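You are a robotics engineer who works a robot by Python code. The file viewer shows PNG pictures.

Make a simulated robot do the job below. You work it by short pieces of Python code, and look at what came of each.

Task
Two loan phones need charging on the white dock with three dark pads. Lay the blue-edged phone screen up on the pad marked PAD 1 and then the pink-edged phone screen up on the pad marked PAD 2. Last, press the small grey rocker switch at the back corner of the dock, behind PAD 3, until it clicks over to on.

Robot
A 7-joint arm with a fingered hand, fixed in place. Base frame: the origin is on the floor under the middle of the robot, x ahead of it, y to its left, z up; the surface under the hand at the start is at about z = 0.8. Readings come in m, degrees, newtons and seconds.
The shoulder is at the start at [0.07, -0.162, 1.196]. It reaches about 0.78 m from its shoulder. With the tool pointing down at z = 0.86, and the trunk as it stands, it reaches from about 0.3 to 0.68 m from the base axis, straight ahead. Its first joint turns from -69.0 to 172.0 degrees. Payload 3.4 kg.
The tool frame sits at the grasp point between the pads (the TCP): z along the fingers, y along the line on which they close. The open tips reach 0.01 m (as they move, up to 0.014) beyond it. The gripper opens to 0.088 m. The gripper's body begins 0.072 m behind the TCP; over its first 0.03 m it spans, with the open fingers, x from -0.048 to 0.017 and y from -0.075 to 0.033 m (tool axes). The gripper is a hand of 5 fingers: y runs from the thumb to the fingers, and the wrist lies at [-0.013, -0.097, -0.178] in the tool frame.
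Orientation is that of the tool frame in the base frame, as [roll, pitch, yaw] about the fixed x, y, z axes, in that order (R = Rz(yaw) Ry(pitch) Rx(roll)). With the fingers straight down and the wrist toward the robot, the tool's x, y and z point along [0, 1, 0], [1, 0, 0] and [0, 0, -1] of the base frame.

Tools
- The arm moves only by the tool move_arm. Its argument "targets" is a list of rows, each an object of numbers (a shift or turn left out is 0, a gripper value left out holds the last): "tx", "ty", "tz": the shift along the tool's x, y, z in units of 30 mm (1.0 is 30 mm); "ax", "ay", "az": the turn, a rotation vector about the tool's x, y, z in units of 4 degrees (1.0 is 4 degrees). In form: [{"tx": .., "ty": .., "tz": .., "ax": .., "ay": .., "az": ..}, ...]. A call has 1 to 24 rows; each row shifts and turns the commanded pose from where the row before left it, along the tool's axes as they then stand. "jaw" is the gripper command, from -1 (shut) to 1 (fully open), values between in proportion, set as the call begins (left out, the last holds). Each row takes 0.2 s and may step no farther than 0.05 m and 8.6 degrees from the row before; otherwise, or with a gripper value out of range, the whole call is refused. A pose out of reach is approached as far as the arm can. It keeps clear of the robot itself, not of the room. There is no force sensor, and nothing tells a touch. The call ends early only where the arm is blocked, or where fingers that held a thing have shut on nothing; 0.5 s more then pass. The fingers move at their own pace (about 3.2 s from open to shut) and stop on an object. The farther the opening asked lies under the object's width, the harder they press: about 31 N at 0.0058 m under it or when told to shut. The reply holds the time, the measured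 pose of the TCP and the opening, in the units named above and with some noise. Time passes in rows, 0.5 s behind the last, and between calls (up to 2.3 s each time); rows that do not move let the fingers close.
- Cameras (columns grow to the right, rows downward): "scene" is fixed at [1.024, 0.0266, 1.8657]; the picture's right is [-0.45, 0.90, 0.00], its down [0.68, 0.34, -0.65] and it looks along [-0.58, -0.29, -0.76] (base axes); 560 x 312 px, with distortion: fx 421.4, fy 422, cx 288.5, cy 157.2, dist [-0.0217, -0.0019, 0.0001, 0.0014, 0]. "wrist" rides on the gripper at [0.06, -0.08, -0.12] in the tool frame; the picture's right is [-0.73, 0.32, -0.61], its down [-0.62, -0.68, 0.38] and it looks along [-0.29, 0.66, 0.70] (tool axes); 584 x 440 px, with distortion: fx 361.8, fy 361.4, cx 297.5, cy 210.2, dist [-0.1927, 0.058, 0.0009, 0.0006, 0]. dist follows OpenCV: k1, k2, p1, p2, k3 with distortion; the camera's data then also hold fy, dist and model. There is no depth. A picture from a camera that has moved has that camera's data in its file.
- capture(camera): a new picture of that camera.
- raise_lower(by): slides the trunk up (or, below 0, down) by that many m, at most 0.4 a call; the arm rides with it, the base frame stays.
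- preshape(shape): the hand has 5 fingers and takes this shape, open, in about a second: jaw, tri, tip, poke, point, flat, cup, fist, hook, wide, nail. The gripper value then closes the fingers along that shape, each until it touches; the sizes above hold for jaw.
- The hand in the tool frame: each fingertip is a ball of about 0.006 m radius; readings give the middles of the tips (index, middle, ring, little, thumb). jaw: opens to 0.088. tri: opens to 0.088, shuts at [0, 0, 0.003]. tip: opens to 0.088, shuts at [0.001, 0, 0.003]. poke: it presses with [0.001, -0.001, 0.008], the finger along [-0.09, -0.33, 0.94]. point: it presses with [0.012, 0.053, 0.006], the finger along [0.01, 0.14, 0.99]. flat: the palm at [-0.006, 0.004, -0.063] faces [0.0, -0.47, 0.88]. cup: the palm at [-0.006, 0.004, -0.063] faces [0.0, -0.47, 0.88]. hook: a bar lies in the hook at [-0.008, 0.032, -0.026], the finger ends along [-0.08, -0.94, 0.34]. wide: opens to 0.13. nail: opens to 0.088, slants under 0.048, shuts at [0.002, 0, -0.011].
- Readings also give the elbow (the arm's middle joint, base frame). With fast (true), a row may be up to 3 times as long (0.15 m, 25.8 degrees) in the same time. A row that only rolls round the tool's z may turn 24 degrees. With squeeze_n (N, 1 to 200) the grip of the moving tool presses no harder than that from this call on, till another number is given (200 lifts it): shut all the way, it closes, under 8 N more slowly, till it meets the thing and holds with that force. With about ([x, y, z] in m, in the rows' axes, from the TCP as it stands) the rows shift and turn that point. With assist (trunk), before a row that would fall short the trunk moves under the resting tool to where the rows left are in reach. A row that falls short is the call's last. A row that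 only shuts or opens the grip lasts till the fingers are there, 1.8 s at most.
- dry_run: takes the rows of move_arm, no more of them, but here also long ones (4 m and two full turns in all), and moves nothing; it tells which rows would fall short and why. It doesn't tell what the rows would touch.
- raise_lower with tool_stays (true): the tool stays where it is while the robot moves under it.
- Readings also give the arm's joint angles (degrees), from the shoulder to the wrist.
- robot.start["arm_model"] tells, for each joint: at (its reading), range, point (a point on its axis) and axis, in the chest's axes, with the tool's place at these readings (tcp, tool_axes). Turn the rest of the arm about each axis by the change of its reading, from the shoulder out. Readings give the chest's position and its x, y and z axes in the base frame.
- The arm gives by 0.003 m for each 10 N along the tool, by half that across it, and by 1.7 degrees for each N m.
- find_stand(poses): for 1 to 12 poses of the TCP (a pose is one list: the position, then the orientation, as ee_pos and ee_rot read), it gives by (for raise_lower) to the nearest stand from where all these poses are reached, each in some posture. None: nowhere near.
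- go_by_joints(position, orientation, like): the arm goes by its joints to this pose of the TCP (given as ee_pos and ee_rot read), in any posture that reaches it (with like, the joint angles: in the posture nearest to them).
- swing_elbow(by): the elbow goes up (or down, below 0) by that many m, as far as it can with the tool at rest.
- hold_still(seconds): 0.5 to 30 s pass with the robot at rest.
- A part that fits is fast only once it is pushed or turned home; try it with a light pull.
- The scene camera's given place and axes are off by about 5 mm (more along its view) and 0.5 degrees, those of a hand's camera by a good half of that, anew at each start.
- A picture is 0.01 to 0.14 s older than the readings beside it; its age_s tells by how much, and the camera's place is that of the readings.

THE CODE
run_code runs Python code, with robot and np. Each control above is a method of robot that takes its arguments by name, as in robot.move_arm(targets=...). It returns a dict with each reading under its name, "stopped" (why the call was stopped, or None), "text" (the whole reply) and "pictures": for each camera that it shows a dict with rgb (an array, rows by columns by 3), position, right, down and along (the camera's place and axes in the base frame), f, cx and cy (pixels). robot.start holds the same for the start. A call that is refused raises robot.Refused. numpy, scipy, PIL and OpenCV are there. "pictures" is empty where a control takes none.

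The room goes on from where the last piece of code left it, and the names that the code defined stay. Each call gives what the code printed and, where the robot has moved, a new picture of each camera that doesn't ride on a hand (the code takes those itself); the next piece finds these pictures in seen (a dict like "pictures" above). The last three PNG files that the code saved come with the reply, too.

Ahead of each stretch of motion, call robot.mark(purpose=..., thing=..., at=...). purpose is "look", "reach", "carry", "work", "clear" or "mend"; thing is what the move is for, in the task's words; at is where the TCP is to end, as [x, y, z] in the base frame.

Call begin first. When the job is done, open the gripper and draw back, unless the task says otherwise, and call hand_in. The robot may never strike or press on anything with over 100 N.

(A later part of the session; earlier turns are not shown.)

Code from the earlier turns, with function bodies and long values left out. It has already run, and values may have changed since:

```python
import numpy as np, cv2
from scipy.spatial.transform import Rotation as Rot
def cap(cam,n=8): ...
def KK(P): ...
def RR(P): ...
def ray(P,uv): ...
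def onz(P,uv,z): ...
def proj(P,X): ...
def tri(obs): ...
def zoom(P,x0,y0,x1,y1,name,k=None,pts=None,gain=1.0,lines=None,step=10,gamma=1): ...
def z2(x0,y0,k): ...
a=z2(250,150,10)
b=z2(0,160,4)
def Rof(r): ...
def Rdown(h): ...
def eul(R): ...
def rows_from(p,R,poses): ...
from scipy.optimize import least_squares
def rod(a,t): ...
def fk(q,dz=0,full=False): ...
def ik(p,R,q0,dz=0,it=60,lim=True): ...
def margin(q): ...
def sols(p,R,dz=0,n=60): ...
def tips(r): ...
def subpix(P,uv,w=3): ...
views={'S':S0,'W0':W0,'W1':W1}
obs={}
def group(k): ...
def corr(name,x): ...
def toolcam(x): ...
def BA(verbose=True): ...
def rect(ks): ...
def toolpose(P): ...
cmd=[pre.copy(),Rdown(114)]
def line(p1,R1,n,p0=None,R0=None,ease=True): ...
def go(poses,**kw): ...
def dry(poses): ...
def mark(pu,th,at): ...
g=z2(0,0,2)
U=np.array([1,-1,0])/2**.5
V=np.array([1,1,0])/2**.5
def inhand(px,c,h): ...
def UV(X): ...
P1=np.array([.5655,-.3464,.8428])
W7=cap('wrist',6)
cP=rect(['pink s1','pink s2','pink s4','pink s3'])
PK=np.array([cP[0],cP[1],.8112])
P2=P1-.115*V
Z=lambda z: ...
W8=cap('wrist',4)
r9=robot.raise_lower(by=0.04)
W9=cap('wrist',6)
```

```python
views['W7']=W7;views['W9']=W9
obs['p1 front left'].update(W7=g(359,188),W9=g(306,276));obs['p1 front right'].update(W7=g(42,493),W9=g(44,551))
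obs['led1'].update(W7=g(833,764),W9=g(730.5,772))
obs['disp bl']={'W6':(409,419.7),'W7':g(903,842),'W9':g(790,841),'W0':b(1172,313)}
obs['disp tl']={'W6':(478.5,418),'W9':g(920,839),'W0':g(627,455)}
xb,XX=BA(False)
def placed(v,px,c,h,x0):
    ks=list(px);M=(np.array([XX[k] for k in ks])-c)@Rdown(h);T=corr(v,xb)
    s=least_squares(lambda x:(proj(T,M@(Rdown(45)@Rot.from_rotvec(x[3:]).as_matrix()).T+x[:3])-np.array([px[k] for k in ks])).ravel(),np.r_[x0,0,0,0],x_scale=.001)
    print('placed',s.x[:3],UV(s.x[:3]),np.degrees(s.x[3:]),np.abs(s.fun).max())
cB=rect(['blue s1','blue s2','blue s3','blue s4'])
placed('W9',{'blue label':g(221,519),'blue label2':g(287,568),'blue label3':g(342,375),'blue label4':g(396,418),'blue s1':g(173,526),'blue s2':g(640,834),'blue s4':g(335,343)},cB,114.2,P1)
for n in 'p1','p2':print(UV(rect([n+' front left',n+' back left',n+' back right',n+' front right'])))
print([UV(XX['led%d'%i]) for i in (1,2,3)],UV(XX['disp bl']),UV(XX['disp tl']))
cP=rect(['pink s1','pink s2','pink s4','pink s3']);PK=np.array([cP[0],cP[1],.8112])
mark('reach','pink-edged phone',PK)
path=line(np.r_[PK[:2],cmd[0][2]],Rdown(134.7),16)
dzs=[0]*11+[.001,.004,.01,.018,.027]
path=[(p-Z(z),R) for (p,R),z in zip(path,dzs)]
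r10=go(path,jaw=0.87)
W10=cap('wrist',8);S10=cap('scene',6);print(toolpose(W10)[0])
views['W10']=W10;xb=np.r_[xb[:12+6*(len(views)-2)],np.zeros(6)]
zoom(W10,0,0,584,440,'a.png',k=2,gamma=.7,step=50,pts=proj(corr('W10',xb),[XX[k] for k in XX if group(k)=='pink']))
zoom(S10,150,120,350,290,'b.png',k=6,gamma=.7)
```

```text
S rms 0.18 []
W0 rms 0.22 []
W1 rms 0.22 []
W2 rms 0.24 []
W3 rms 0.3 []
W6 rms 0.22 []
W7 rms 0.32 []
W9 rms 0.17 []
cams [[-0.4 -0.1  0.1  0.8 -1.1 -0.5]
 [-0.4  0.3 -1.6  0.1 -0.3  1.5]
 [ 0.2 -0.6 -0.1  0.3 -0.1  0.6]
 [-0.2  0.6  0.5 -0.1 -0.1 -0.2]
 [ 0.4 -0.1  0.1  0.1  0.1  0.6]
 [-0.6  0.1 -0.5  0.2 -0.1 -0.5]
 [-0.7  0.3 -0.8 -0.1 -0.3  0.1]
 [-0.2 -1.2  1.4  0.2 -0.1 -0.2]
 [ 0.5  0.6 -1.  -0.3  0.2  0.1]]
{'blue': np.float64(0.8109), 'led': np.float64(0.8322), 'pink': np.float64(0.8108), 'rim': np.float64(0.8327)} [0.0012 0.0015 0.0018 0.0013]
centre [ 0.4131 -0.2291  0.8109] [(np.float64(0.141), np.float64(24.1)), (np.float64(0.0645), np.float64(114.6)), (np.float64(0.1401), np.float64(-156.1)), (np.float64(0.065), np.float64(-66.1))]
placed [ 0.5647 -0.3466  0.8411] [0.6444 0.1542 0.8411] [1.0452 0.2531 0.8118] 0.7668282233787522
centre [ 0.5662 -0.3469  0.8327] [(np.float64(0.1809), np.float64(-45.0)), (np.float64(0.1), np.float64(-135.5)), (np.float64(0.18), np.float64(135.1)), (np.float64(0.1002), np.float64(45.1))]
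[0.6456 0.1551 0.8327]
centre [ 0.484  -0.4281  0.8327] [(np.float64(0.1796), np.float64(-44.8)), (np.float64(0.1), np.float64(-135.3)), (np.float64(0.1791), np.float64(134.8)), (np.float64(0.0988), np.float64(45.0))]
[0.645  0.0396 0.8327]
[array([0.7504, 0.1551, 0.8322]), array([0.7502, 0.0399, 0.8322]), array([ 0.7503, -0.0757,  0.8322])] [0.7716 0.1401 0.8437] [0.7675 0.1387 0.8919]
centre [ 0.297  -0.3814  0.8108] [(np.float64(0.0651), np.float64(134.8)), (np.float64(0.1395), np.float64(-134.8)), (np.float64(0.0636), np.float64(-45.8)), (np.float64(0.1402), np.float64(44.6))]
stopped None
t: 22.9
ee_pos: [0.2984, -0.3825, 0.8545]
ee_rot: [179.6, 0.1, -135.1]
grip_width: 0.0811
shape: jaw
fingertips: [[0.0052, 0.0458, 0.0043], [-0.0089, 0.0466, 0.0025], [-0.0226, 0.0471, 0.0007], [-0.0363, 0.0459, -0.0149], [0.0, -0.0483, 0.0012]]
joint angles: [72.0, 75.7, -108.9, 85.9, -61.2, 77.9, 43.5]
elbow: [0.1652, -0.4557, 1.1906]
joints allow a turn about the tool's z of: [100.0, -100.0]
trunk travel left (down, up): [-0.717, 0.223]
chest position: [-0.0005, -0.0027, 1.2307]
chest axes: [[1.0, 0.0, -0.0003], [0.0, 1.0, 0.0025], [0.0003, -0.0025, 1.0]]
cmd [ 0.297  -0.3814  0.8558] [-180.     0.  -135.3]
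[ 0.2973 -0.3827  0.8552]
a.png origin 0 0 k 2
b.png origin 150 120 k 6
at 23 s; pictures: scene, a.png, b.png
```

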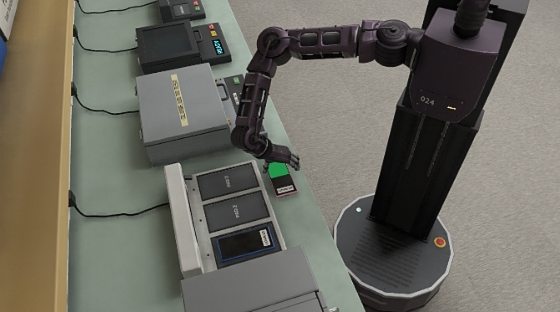

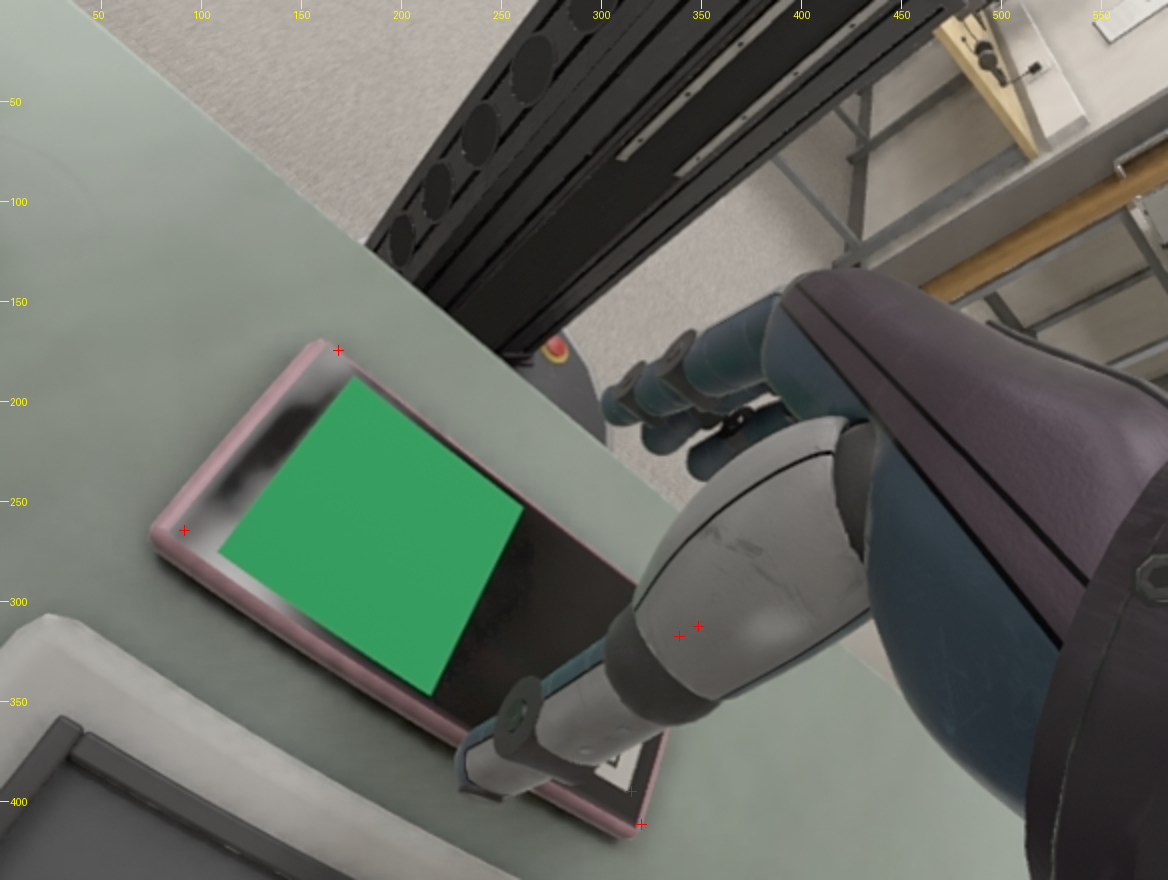

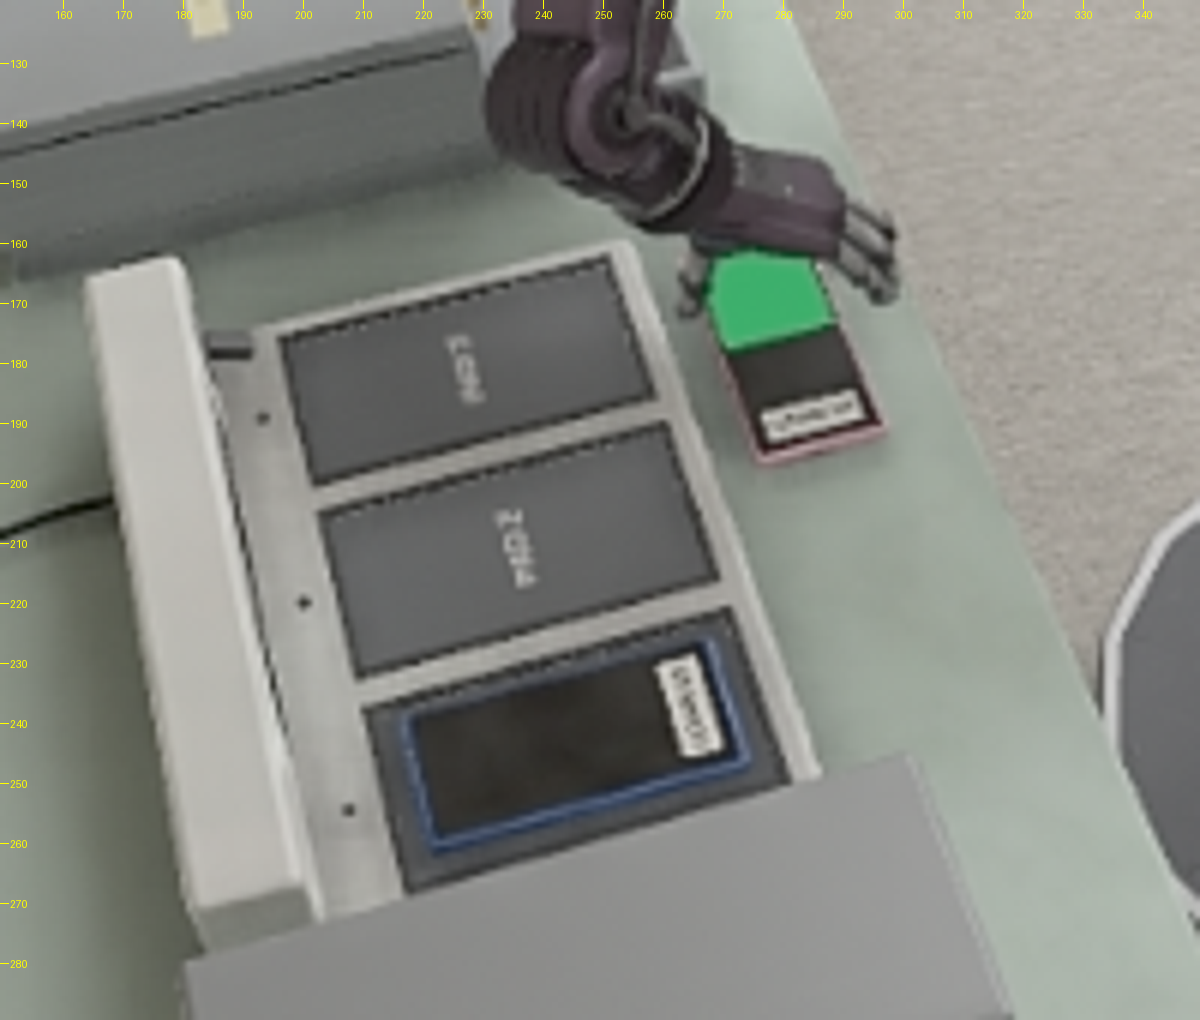

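```python
obs['pink s3']={'W10':g(170,528)};obs['pink s4']={'W10':g(327,345)};obs['pink s1']['W10']=g(636,825);obs['pink lab1']['W10']=g(630,791)
obs['pink g1']={'W10':g(217,552),'S':a(157,143)};obs['pink g2']={'W10':g(354,375),'S':a(331,97)};obs['pink g3']={'W10':g(524,508),'S':a(390,238)};obs['pink g4']={'W10':g(431,696),'S':a(208,285)}
obs['p3 front right']={'W10':g(62,715),'S':(150+612/6-.5,120+251/6-.5)}
xb,XX=BA(False)
cP=rect(['pink s1','pink s2','pink s4','pink s3']);rect(['pink g%d'%i for i in (1,2,3,4)])
Pc=corr('W10',xb)
print(UV(cP),'dock front',[UV(onz(Pc,g(*p),.828)) for p in ((80,622),(520,878))])
print('tool',UV(toolpose(W10)[0]),UV(np.array(r10['ee_pos'])),UV(cmd[0]))
pk_px={k:obs[k]['W10'] for k in obs if k.startswith('pink') and 'W10' in obs[k]}
inhand(pk_px,cP,134.7)
inhand({k:obs[k]['W2'] for k in obs if k.startswith('blue') and 'W2' in obs[k]},cB,114.2)
inhand({k:obs[k]['W3'] for k in obs if k.startswith('blue') and 'W3' in obs[k]},cB,114.2)
```

```text
S rms 0.21 []
W0 rms 0.23 []
W1 rms 0.23 []
W2 rms 0.24 []
W3 rms 0.31 []
W6 rms 0.22 []
W7 rms 0.31 []
W9 rms 0.17 []
W10 rms 0.12 []
cams [[-0.3 -0.4  0.2  0.7 -1.1 -0.6]
 [-0.4  0.2 -1.6  0.  -0.3  1.4]
 [ 0.2 -0.7 -0.1  0.4 -0.1  0.6]
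 [-0.3  0.5  0.5 -0.1 -0.2 -0.2]
 [ 0.3 -0.1  0.1  0.1  0.1  0.6]
 [-0.7  0.2 -0.5  0.1 -0.2 -0.5]
 [-0.7  0.3 -0.8 -0.1 -0.3  0.1]
 [-0.3 -1.2  1.5  0.2 -0.1 -0.2]
 [ 0.5  0.6 -1.  -0.3  0.2  0.1]
 [ 0.2 -0.1 -0.  -0.1  0.1 -0. ]]
{'blue': np.float64(0.8107), 'led': np.float64(0.8319), 'pink': np.float64(0.81), 'rim': np.float64(0.8325)} [0.0012 0.0014 0.0013 0.0013]
centre [ 0.2961 -0.3829  0.8099] [(np.float64(0.0654), np.float64(134.5)), (np.float64(0.1426), np.float64(-134.7)), (np.float64(0.0643), np.float64(-45.3)), (np.float64(0.1424), np.float64(44.9))]
centre [ 0.2752 -0.4044  0.81  ] [(np.float64(0.0603), np.float64(135.2)), (np.float64(0.0608), np.float64(44.9)), (np.float64(0.0605), np.float64(-45.1)), (np.float64(0.0605), np.float64(-135.2))]
[ 0.4801 -0.0614  0.8099] dock front [array([ 0.5416, -0.1337,  0.828 ]), array([ 0.5414, -0.031 ,  0.828 ])]
tool [ 0.4808 -0.0604  0.8552] [ 0.4815 -0.0595  0.8545] [ 0.4797 -0.0597  0.8558]
in hand [0.0012 0.0005 0.0455] [0.1071 0.073  0.1228] 0.3022399877600037
in hand [-0.0006 -0.0003  0.0361] [-0.5108 -0.6472 -0.0647] 0.28973699855009727
in hand [ 0.0005 -0.0003  0.    ] [ 0.5109  0.1719 -0.0355] 0.48856997376378786
at 23 s; pictures: none, as the robot has not moved
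```

```python
PK=.4792*U-.0612*V+Z(.8109)
mark('reach','pink-edged phone',PK)
r11=go(line(PK,Rdown(134.8),6))
W11=cap('wrist',3);print(UV(toolpose(W11)[0]))
if r11['stopped'] is None and r11['ee_pos'][2]<.8135:
    r12=go([(PK,Rdown(134.8))],jaw=-1,squeeze_n=15)
    W12=cap('wrist',6);print(UV(toolpose(W12)[0]))
    zoom(W12,0,0,584,440,'b.png',k=2,gamma=.7,step=50)
zoom(W11,0,0,584,440,'a.png',k=2,gamma=.7,step=50)
```

```text
stopped None
t: 24.5
ee_pos: [0.2965, -0.3822, 0.8104]
ee_rot: [179.7, 0.2, -135.1]
grip_width: 0.0811
shape: jaw
fingertips: [[0.0052, 0.0458, 0.0043], [-0.0089, 0.0466, 0.0025], [-0.0226, 0.0471, 0.0007], [-0.0363, 0.0459, -0.0149], [0.0, -0.0483, 0.0012]]
joint angles: [68.7, 70.4, -114.1, 79.0, -57.6, 71.7, 37.7]
elbow: [0.1843, -0.4448, 1.1716]
joints allow a turn about the tool's z of: [100.0, -160.0]
trunk travel left (down, up): [-0.717, 0.223]
chest position: [-0.0005, -0.0027, 1.2302]
chest axes: [[1.0, 0.0, -0.0003], [0.0, 1.0, 0.0025], [0.0003, -0.0025, 1.0]]
cmd [ 0.2956 -0.3821  0.8109] [-180.     0.  -135.2]
[ 0.4788 -0.0607  0.8108]
stopped None
t: 26.1
ee_pos: [0.2962, -0.382, 0.8105]
ee_rot: [179.6, 0.2, -135.1]
grip_width: 0.0729
shape: jaw
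fingertips: [[0.0043, 0.0404, 0.0049], [-0.0101, 0.0401, 0.0028], [-0.0231, 0.0399, 0.0016], [-0.0357, 0.0407, -0.0119], [0.0005, -0.0389, 0.0034]]
joint angles: [68.7, 70.4, -114.1, 78.9, -57.5, 71.8, 37.6]
elbow: [0.1843, -0.4448, 1.1716]
joints allow a turn about the tool's z of: [100.0, -160.0]
trunk travel left (down, up): [-0.717, 0.223]
chest position: [-0.0007, -0.0025, 1.2302]
chest axes: [[1.0, 0.0, -0.0002], [0.0, 1.0, 0.0024], [0.0002, -0.0024, 1.0]]
cmd [ 0.2956 -0.3821  0.8109] [-180.     0.  -135.2]
[ 0.4785 -0.0606  0.8109]
b.png origin 0 0 k 2
a.png origin 0 0 k 2
at 26 s; pictures: scene, b.png, a.png
```

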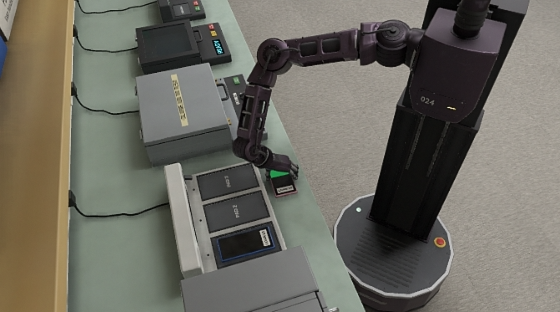

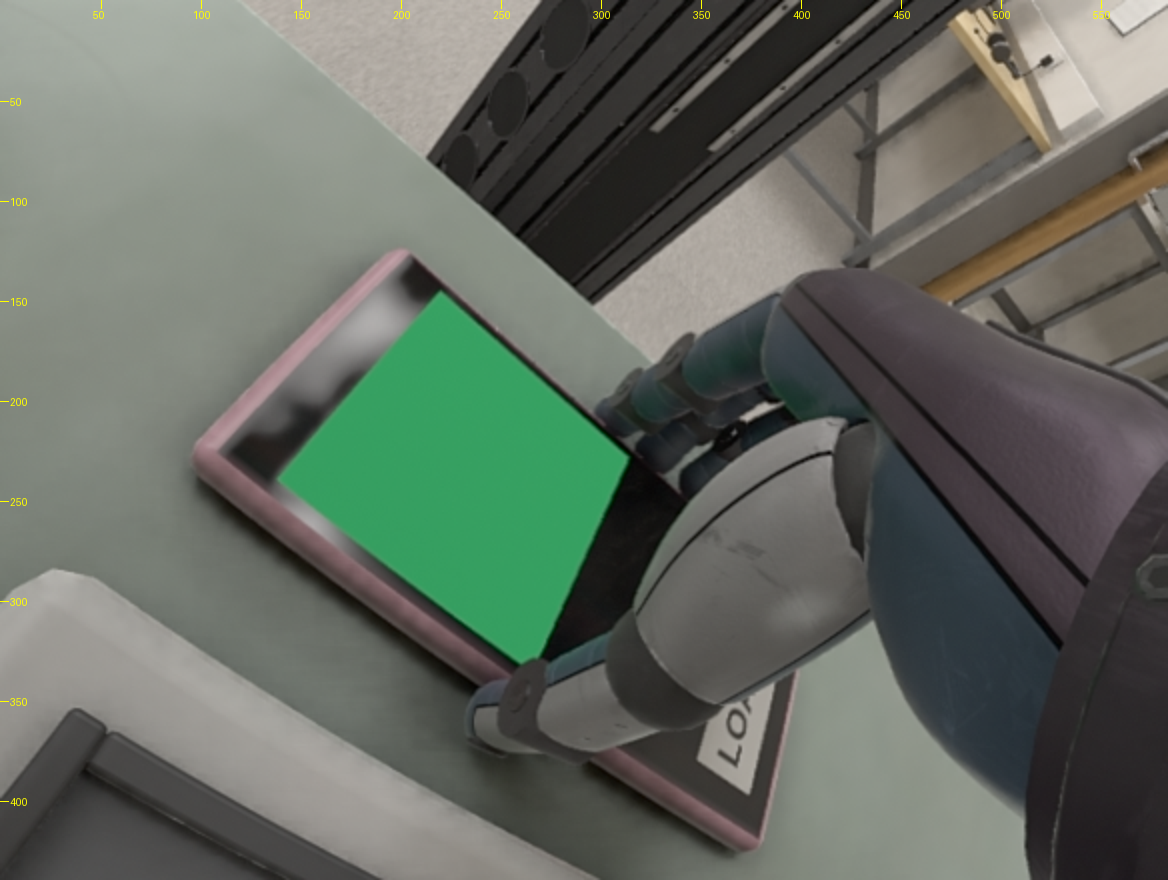

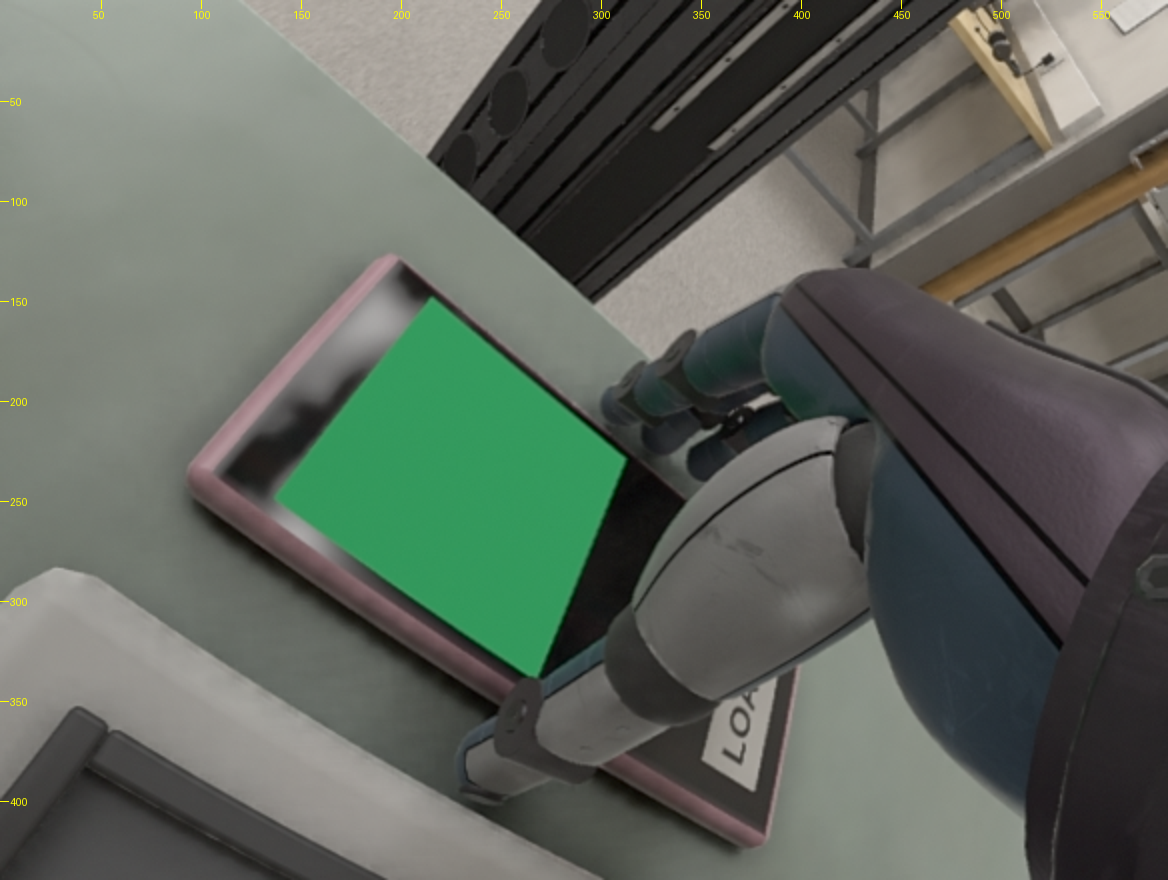

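```python
P2=.645*U+.040*V+Z(.8422)
mark('carry','pink-edged phone',P2)
r13=go([(PK+Z(z),Rdown(134.8)) for z in (.004,.012,.024,.038,.050,.056)])
W13=cap('wrist',6);print(UV(toolpose(W13)[0]))
zoom(W13,0,0,584,440,'a.png',k=2,gamma=.7,step=50)
dry(line(P2+Z(.028),Rdown(45),16)+[(P2,Rdown(45))])
```

```text
stopped None
t: 27.7
ee_pos: [0.2961, -0.3828, 0.8669]
ee_rot: [179.7, 0.2, -135.1]
grip_width: 0.0703
shape: jaw
fingertips: [[0.0045, 0.0423, 0.0042], [-0.0093, 0.0409, 0.0036], [-0.0235, 0.0358, -0.0005], [-0.0357, 0.0407, -0.0119], [-0.0001, -0.038, 0.0031]]
joint angles: [75.8, 77.1, -111.4, 87.8, -61.2, 78.7, 44.3]
elbow: [0.1595, -0.4548, 1.1979]
joints allow a turn about the tool's z of: [100.0, -80.0]
trunk travel left (down, up): [-0.717, 0.223]
chest position: [-0.0005, -0.0029, 1.2302]
chest axes: [[1.0, 0.0, -0.0003], [0.0, 1.0, 0.0027], [0.0003, -0.0027, 1.0]]
cmd [ 0.2956 -0.3821  0.8669] [-180.     0.  -135.2]
[ 0.479  -0.0613  0.8668]
a.png origin 0 0 k 2
every row is in reach
fingertips at the last pose, as now bent (base frame): [[0.511, -0.395, 0.838], [0.52, -0.406, 0.838], [0.526, -0.419, 0.842], [0.538, -0.425, 0.854], [0.458, -0.455, 0.839]]
at 28 s; pictures: scene, a.png
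```

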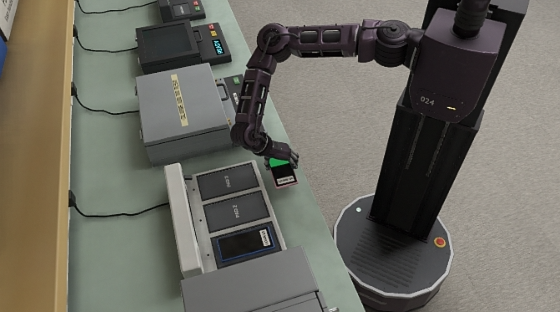

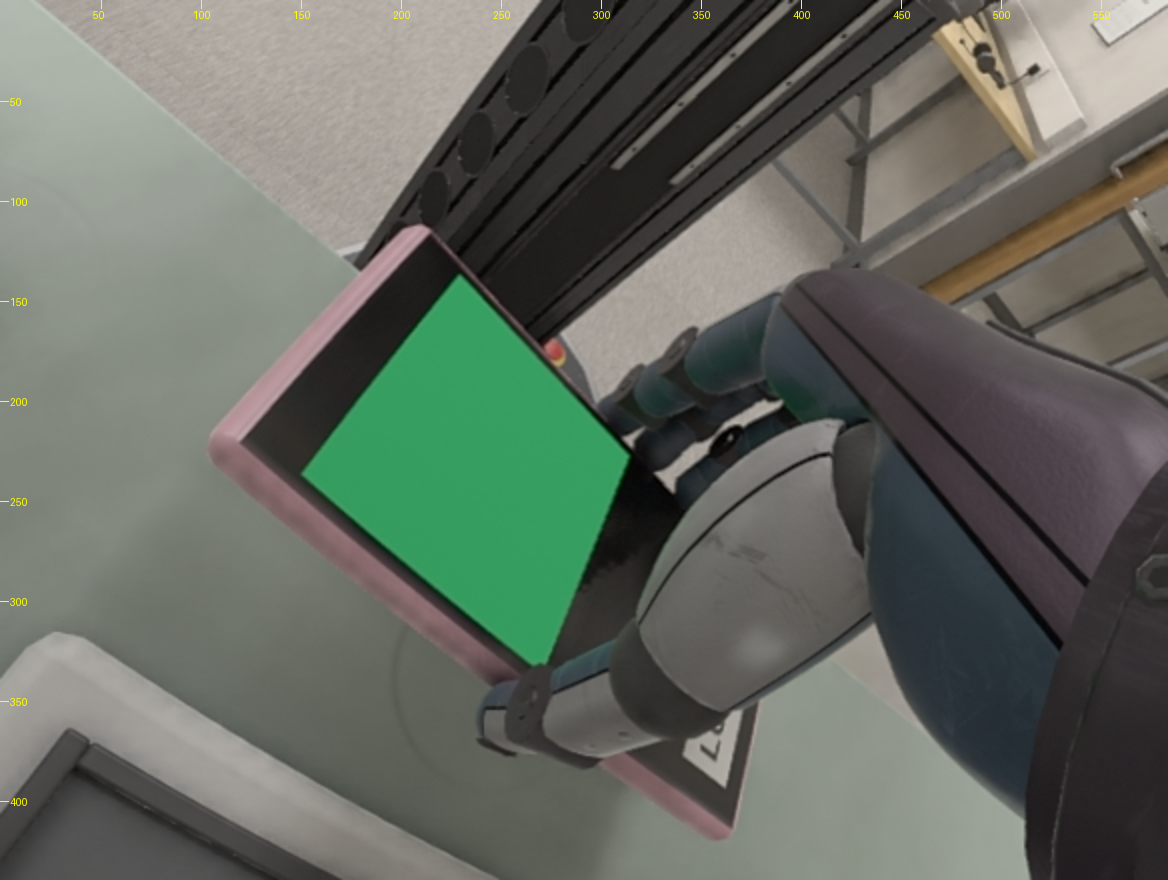

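```python
inhand({'pink g1':g(274,497),'pink g2':g(431,296),'pink g3':g(627,459),'pink s3':g(213,474),'pink s4':g(399,260),'pink s1':g(762,833),'pink lab1':g(755,792)},cP,134.8)
inhand({'pink g1':g(277,479),'pink g2':g(441,290),'pink g3':g(630,459),'pink s3':g(217,453),'pink s4':g(411,255),'pink s1':g(757,838),'pink lab1':g(750,796)},cP,134.8)
ih=inhand({'pink g1':g(301,474),'pink g2':g(460,273),'pink g3':g(631,456),'pink s3':g(241,443),'pink s4':g(430,231),'pink s1':g(731,826),'pink lab1':g(727,789)},cP,134.8)
zoom(W13,270,160,400,280,'a.png',k=9,gamma=.5)
zoom(W13,200,300,390,430,'b.png',k=6,gamma=.5)
```

```text
in hand [-0.0011 -0.0001  0.0013] [-0.9522 -0.0336 -0.0551] 2.1872721175038237
in hand [-0.0007  0.0008  0.0012] [-1.1581 -0.3116  2.2332] 1.8769749621310154
in hand [-0.0015  0.0014  0.0005] [0.0966 8.9908 0.1812] 1.7967385230034836
a.png origin 270 160 k 9
b.png origin 200 300 k 6
at 28 s; pictures: a.png, b.png
```

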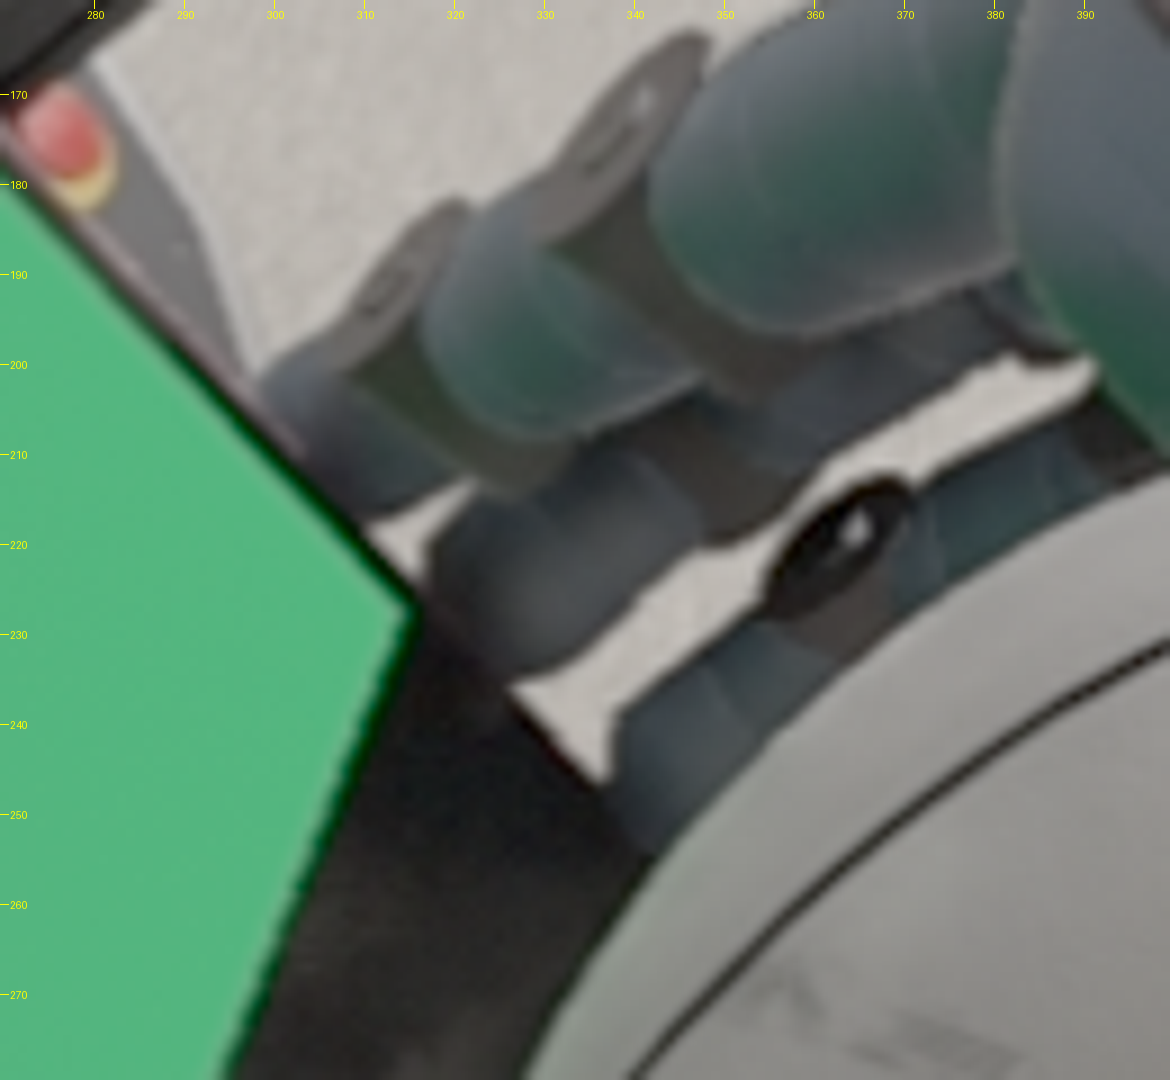

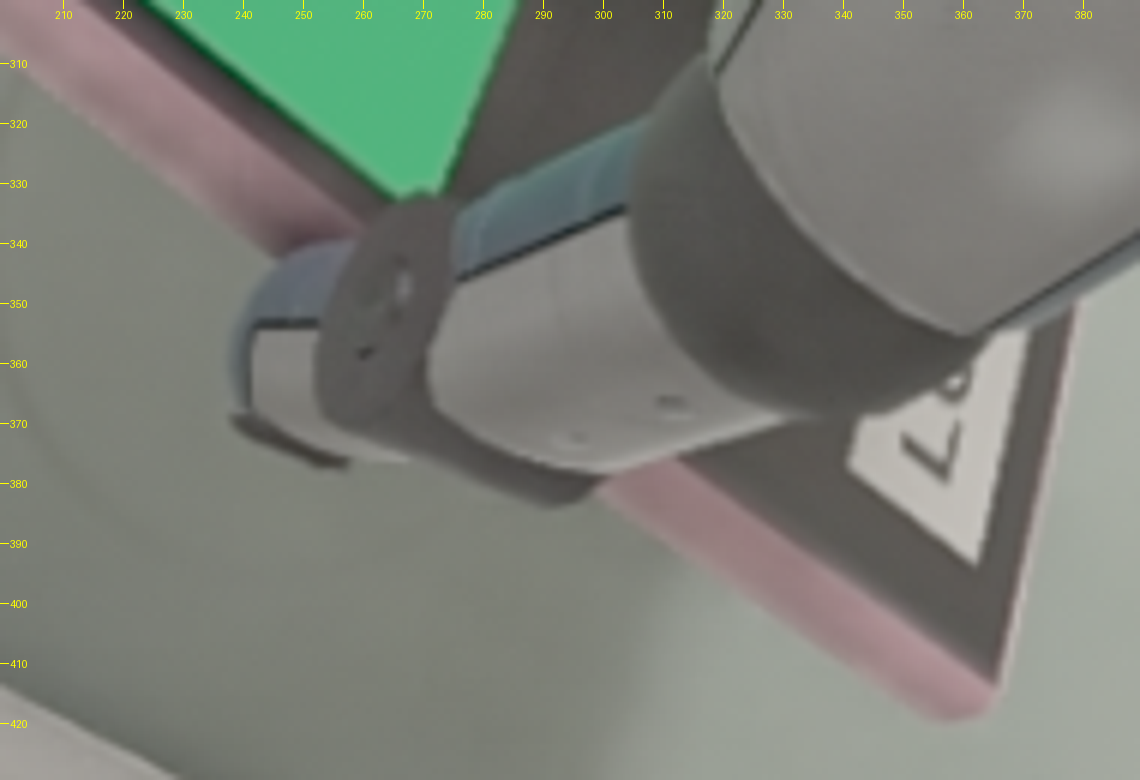

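```python
Rl=Rdown(45)@Rot.from_rotvec([0,np.radians(-9),0]).as_matrix()
p_end=P2+Z(.026)-Rl@np.array([-.001,.001,0])
path=line(p_end,Rdown(45),17)
path=[(p+Z(.006*np.sin(np.pi*(i+1)/17)),R@Rot.from_rotvec([0,np.radians(-9*min(1,(i+1)/12)),0]).as_matrix()) for i,(p,R) in enumerate(path)]
t=robot.dry_run(targets=rows_from(cmd[0],cmd[1],path+[(P2,Rl)]))['text'];print(t)
if t.startswith('every'):
    r14=go(path)
    W14=cap('wrist',8);S14=cap('scene',4);print(UV(toolpose(W14)[0]))
    views['W14']=W14;xb=np.r_[xb[:12+6*(len(views)-2)],np.zeros(6)]
    zoom(W14,0,0,584,440,'a.png',k=2,gamma=.7,step=50,pts=proj(corr('W14',xb),[XX[k] for k in XX if group(k) in('rim','led')]))
    zoom(S14,150,120,350,290,'b.png',k=6,gamma=.7)
```

```text
every row is in reach
fingertips at the last pose, as now bent (base frame): [[0.511, -0.395, 0.838], [0.52, -0.405, 0.84], [0.526, -0.418, 0.846], [0.537, -0.423, 0.86], [0.458, -0.455, 0.84]]
stopped None
t: 32.1
ee_pos: [0.4833, -0.4285, 0.8671]
ee_rot: [180.0, 8.8, 135.3]
grip_width: 0.0718
shape: jaw
fingertips: [[0.0045, 0.0423, 0.0042], [-0.0093, 0.0409, 0.0036], [-0.0235, 0.0358, -0.0005], [-0.0357, 0.0407, -0.0119], [0.0011, -0.0383, 0.0037]]
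joint angles: [75.7, 71.5, -111.3, 70.7, -37.8, 31.2, 95.7]
elbow: [0.1858, -0.4435, 1.1911]
joints allow a turn about the tool's z of: [20.0, -50.0]
trunk travel left (down, up): [-0.717, 0.223]
chest position: [-0.0001, -0.003, 1.2304]
chest axes: [[1.0, 0.0, -0.0007], [0.0, 1.0, 0.0027], [0.0007, -0.0027, 1.0]]
cmd [ 0.483  -0.4278  0.868 ] [180.   9. 135.]
[0.6437 0.0392 0.8678]
a.png origin 0 0 k 2
b.png origin 150 120 k 6
at 32 s; pictures: scene, a.png, b.png
```

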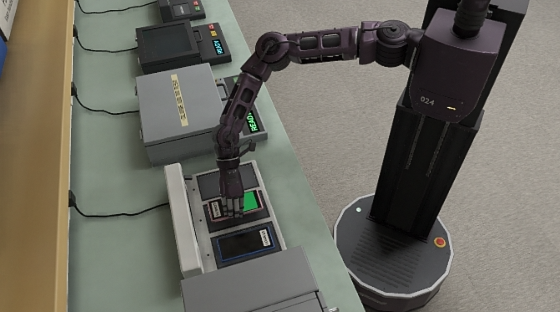

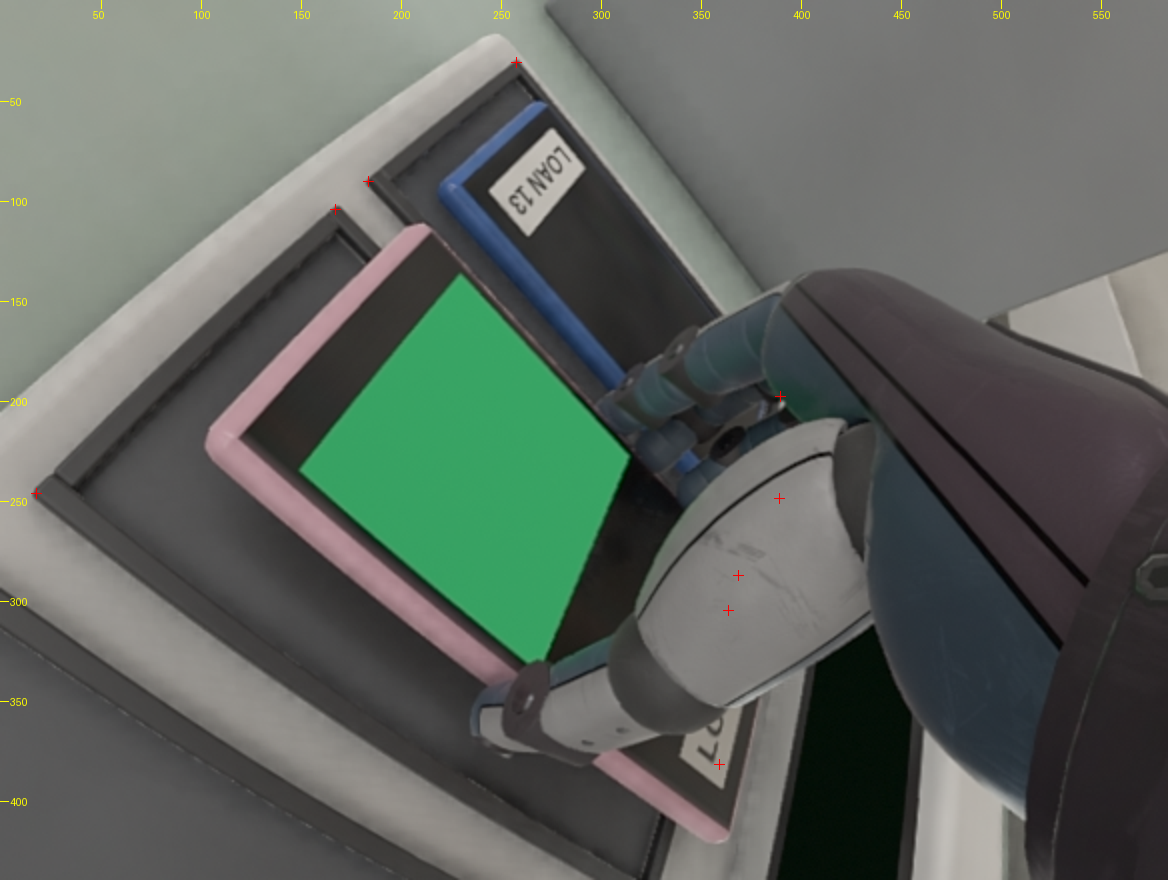

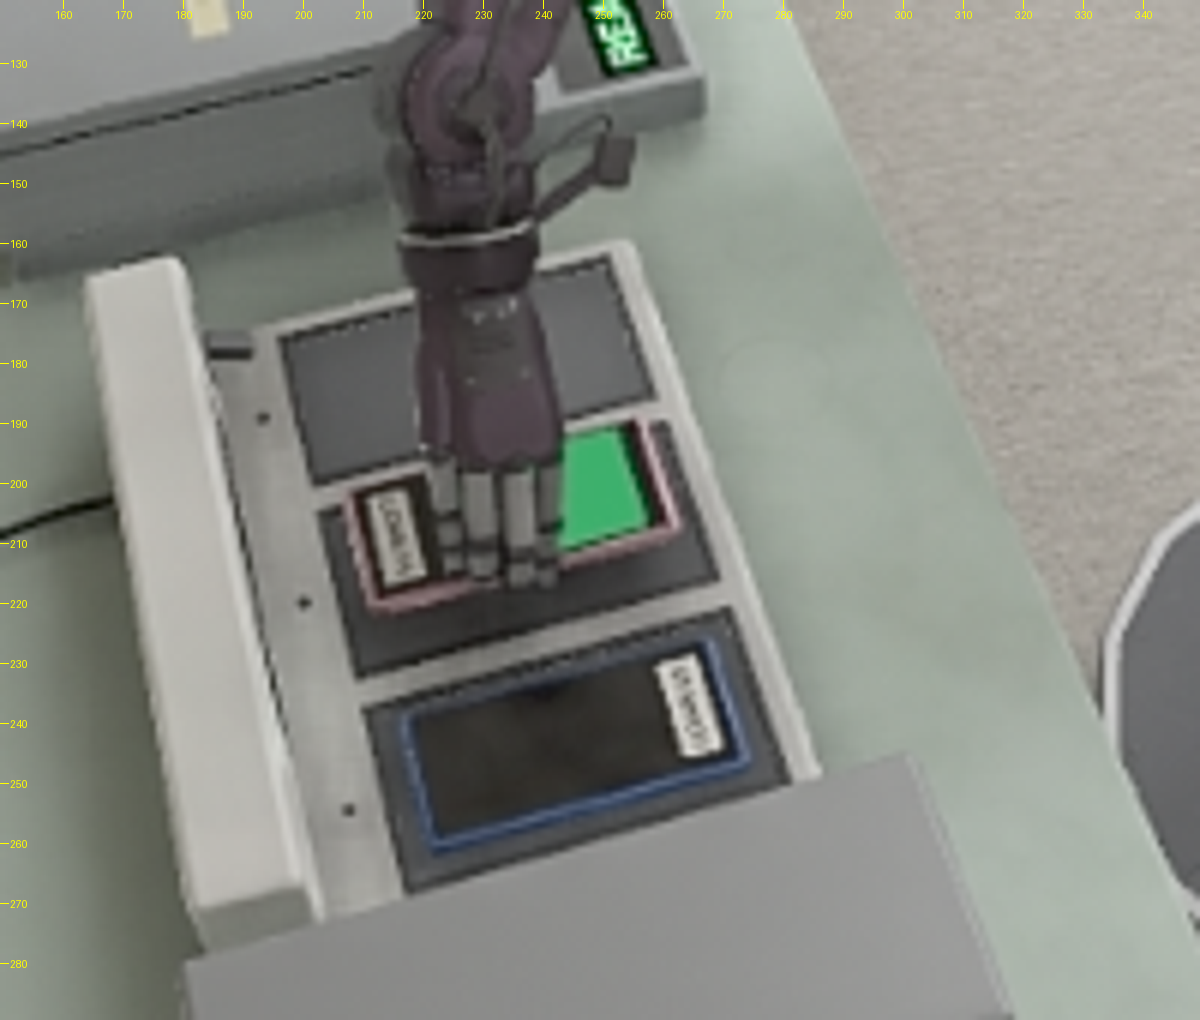

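```python
placed('W14',{'pink g1':g(299,469),'pink g2':g(460,273),'pink g3':g(630,457),'pink s3':g(239,438),'pink s4':g(430,230),'pink s1':g(727,829),'pink lab1':g(723,790)},cP,134.8,P2)
T2=np.array([.4833,-.4279,.8422])
r15=go([(np.r_[T2[:2],z],Rl) for z in (.863,.856,.849,.8448,.8422)])
W15=cap('wrist',6);print(UV(toolpose(W15)[0]))
zoom(W15,0,0,584,440,'a.png',k=2,gamma=.7,step=50)
```

```text
placed [ 0.4847 -0.4274  0.867 ] [0.6449 0.0406 0.867 ] [-0.1887  0.0914  0.5264] 1.978272382931351
stopped None
t: 33.6
ee_pos: [0.483, -0.4281, 0.8421]
ee_rot: [179.7, 8.8, 135.3]
grip_width: 0.0726
shape: jaw
fingertips: [[0.004, 0.0418, 0.0041], [-0.0093, 0.0409, 0.0036], [-0.023, 0.0371, 0.001], [-0.0357, 0.0407, -0.0119], [0.0011, -0.0383, 0.0037]]
joint angles: [69.7, 69.0, -108.1, 66.6, -32.6, 30.5, 89.7]
elbow: [0.1922, -0.4421, 1.173]
joints allow a turn about the tool's z of: [30.0, -50.0]
trunk travel left (down, up): [-0.717, 0.223]
chest position: [-0.0003, -0.0027, 1.2305]
chest axes: [[1.0, 0.0, -0.0004], [0.0, 1.0, 0.0025], [0.0004, -0.0025, 1.0]]
cmd [ 0.4833 -0.4279  0.8422] [180.   9. 135.]
[0.6449 0.0377 0.8436]
a.png origin 0 0 k 2
at 34 s; pictures: scene, a.png
```

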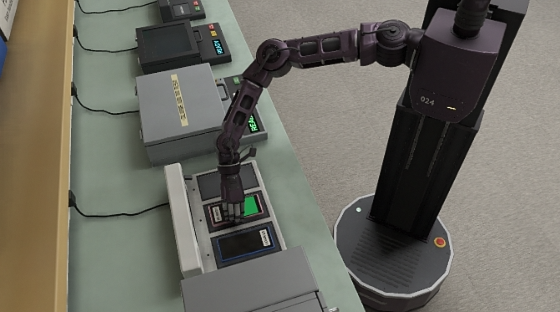

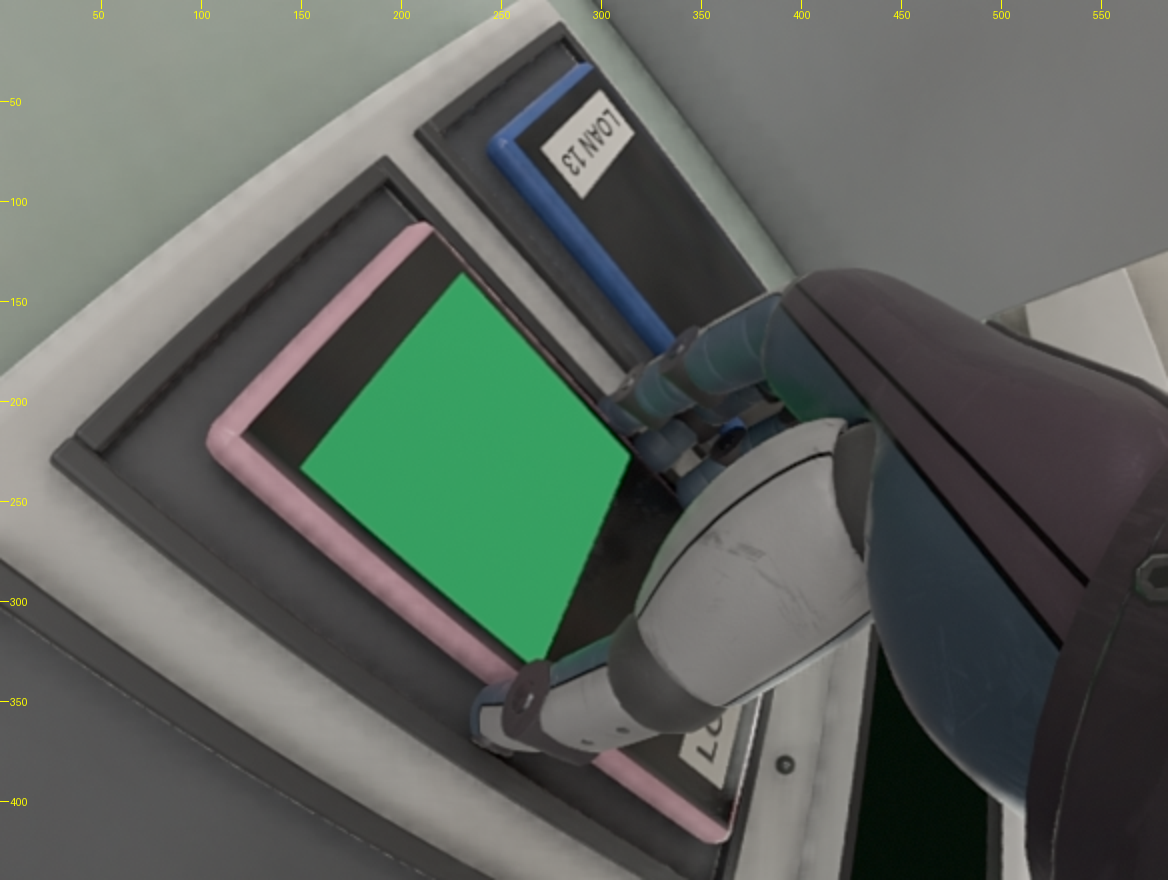

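```python
mark('clear','pink-edged phone',T2+Z(.045))
r16=go([(T2,Rl)],jaw=0.82)
r17=go([(T2+Z(z),Rl) for z in (.005,.016,.032,.045)])
W17=cap('wrist',6);S17=cap('scene',12);print(UV(toolpose(W17)[0]))
zoom(W17,0,0,584,440,'a.png',k=2,gamma=.7,step=50)
zoom(S17,150,120,350,290,'b.png',k=6,gamma=.7)
zoom(S17,170,160,210,200,'c.png',k=25,gamma=.7,step=5)
```

```text
stopped None
t: 34.8
ee_pos: [0.4833, -0.4277, 0.8417]
ee_rot: [179.8, 8.8, 135.3]
grip_width: 0.0793
shape: jaw
fingertips: [[0.0035, 0.0447, 0.0046], [-0.0091, 0.0436, 0.0044], [-0.0236, 0.0397, 0.0004], [-0.0356, 0.0439, -0.0129], [0.0002, -0.0387, 0.0045]]
joint angles: [69.6, 68.9, -108.1, 66.3, -32.6, 30.6, 89.6]
elbow: [0.1929, -0.4405, 1.1749]
joints allow a turn about the tool's z of: [30.0, -50.0]
trunk travel left (down, up): [-0.717, 0.223]
chest position: [0.0001, -0.0014, 1.2307]
chest axes: [[1.0, 0.0001, -0.0005], [-0.0001, 1.0, 0.002], [0.0005, -0.002, 1.0]]
cmd [ 0.4833 -0.4279  0.8422] [180.   9. 135.]
stopped None
t: 36.1
ee_pos: [0.4837, -0.429, 0.8885]
ee_rot: [179.9, 8.8, 135.2]
grip_width: 0.0787
shape: jaw
fingertips: [[0.005, 0.0426, 0.0049], [-0.0088, 0.0462, 0.0027], [-0.0227, 0.0464, 0.0001], [-0.0358, 0.0436, -0.0146], [0.0, -0.0462, 0.0021]]
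joint angles: [79.8, 73.5, -112.3, 73.4, -42.2, 32.8, 100.3]
elbow: [0.1781, -0.448, 1.1985]
joints allow a turn about the tool's z of: [20.0, -50.0]
trunk travel left (down, up): [-0.717, 0.223]
chest position: [-0.0008, -0.0031, 1.2302]
chest axes: [[1.0, 0.0, -0.0004], [0.0, 1.0, 0.0026], [0.0004, -0.0026, 1.0]]
cmd [ 0.4833 -0.4279  0.8872] [180.   9. 135.]
[0.6433 0.0388 0.8883]
a.png origin 0 0 k 2
b.png origin 150 120 k 6
c.png origin 170 160 k 25
at 36 s; pictures: scene, a.png, b.png, c.png
```

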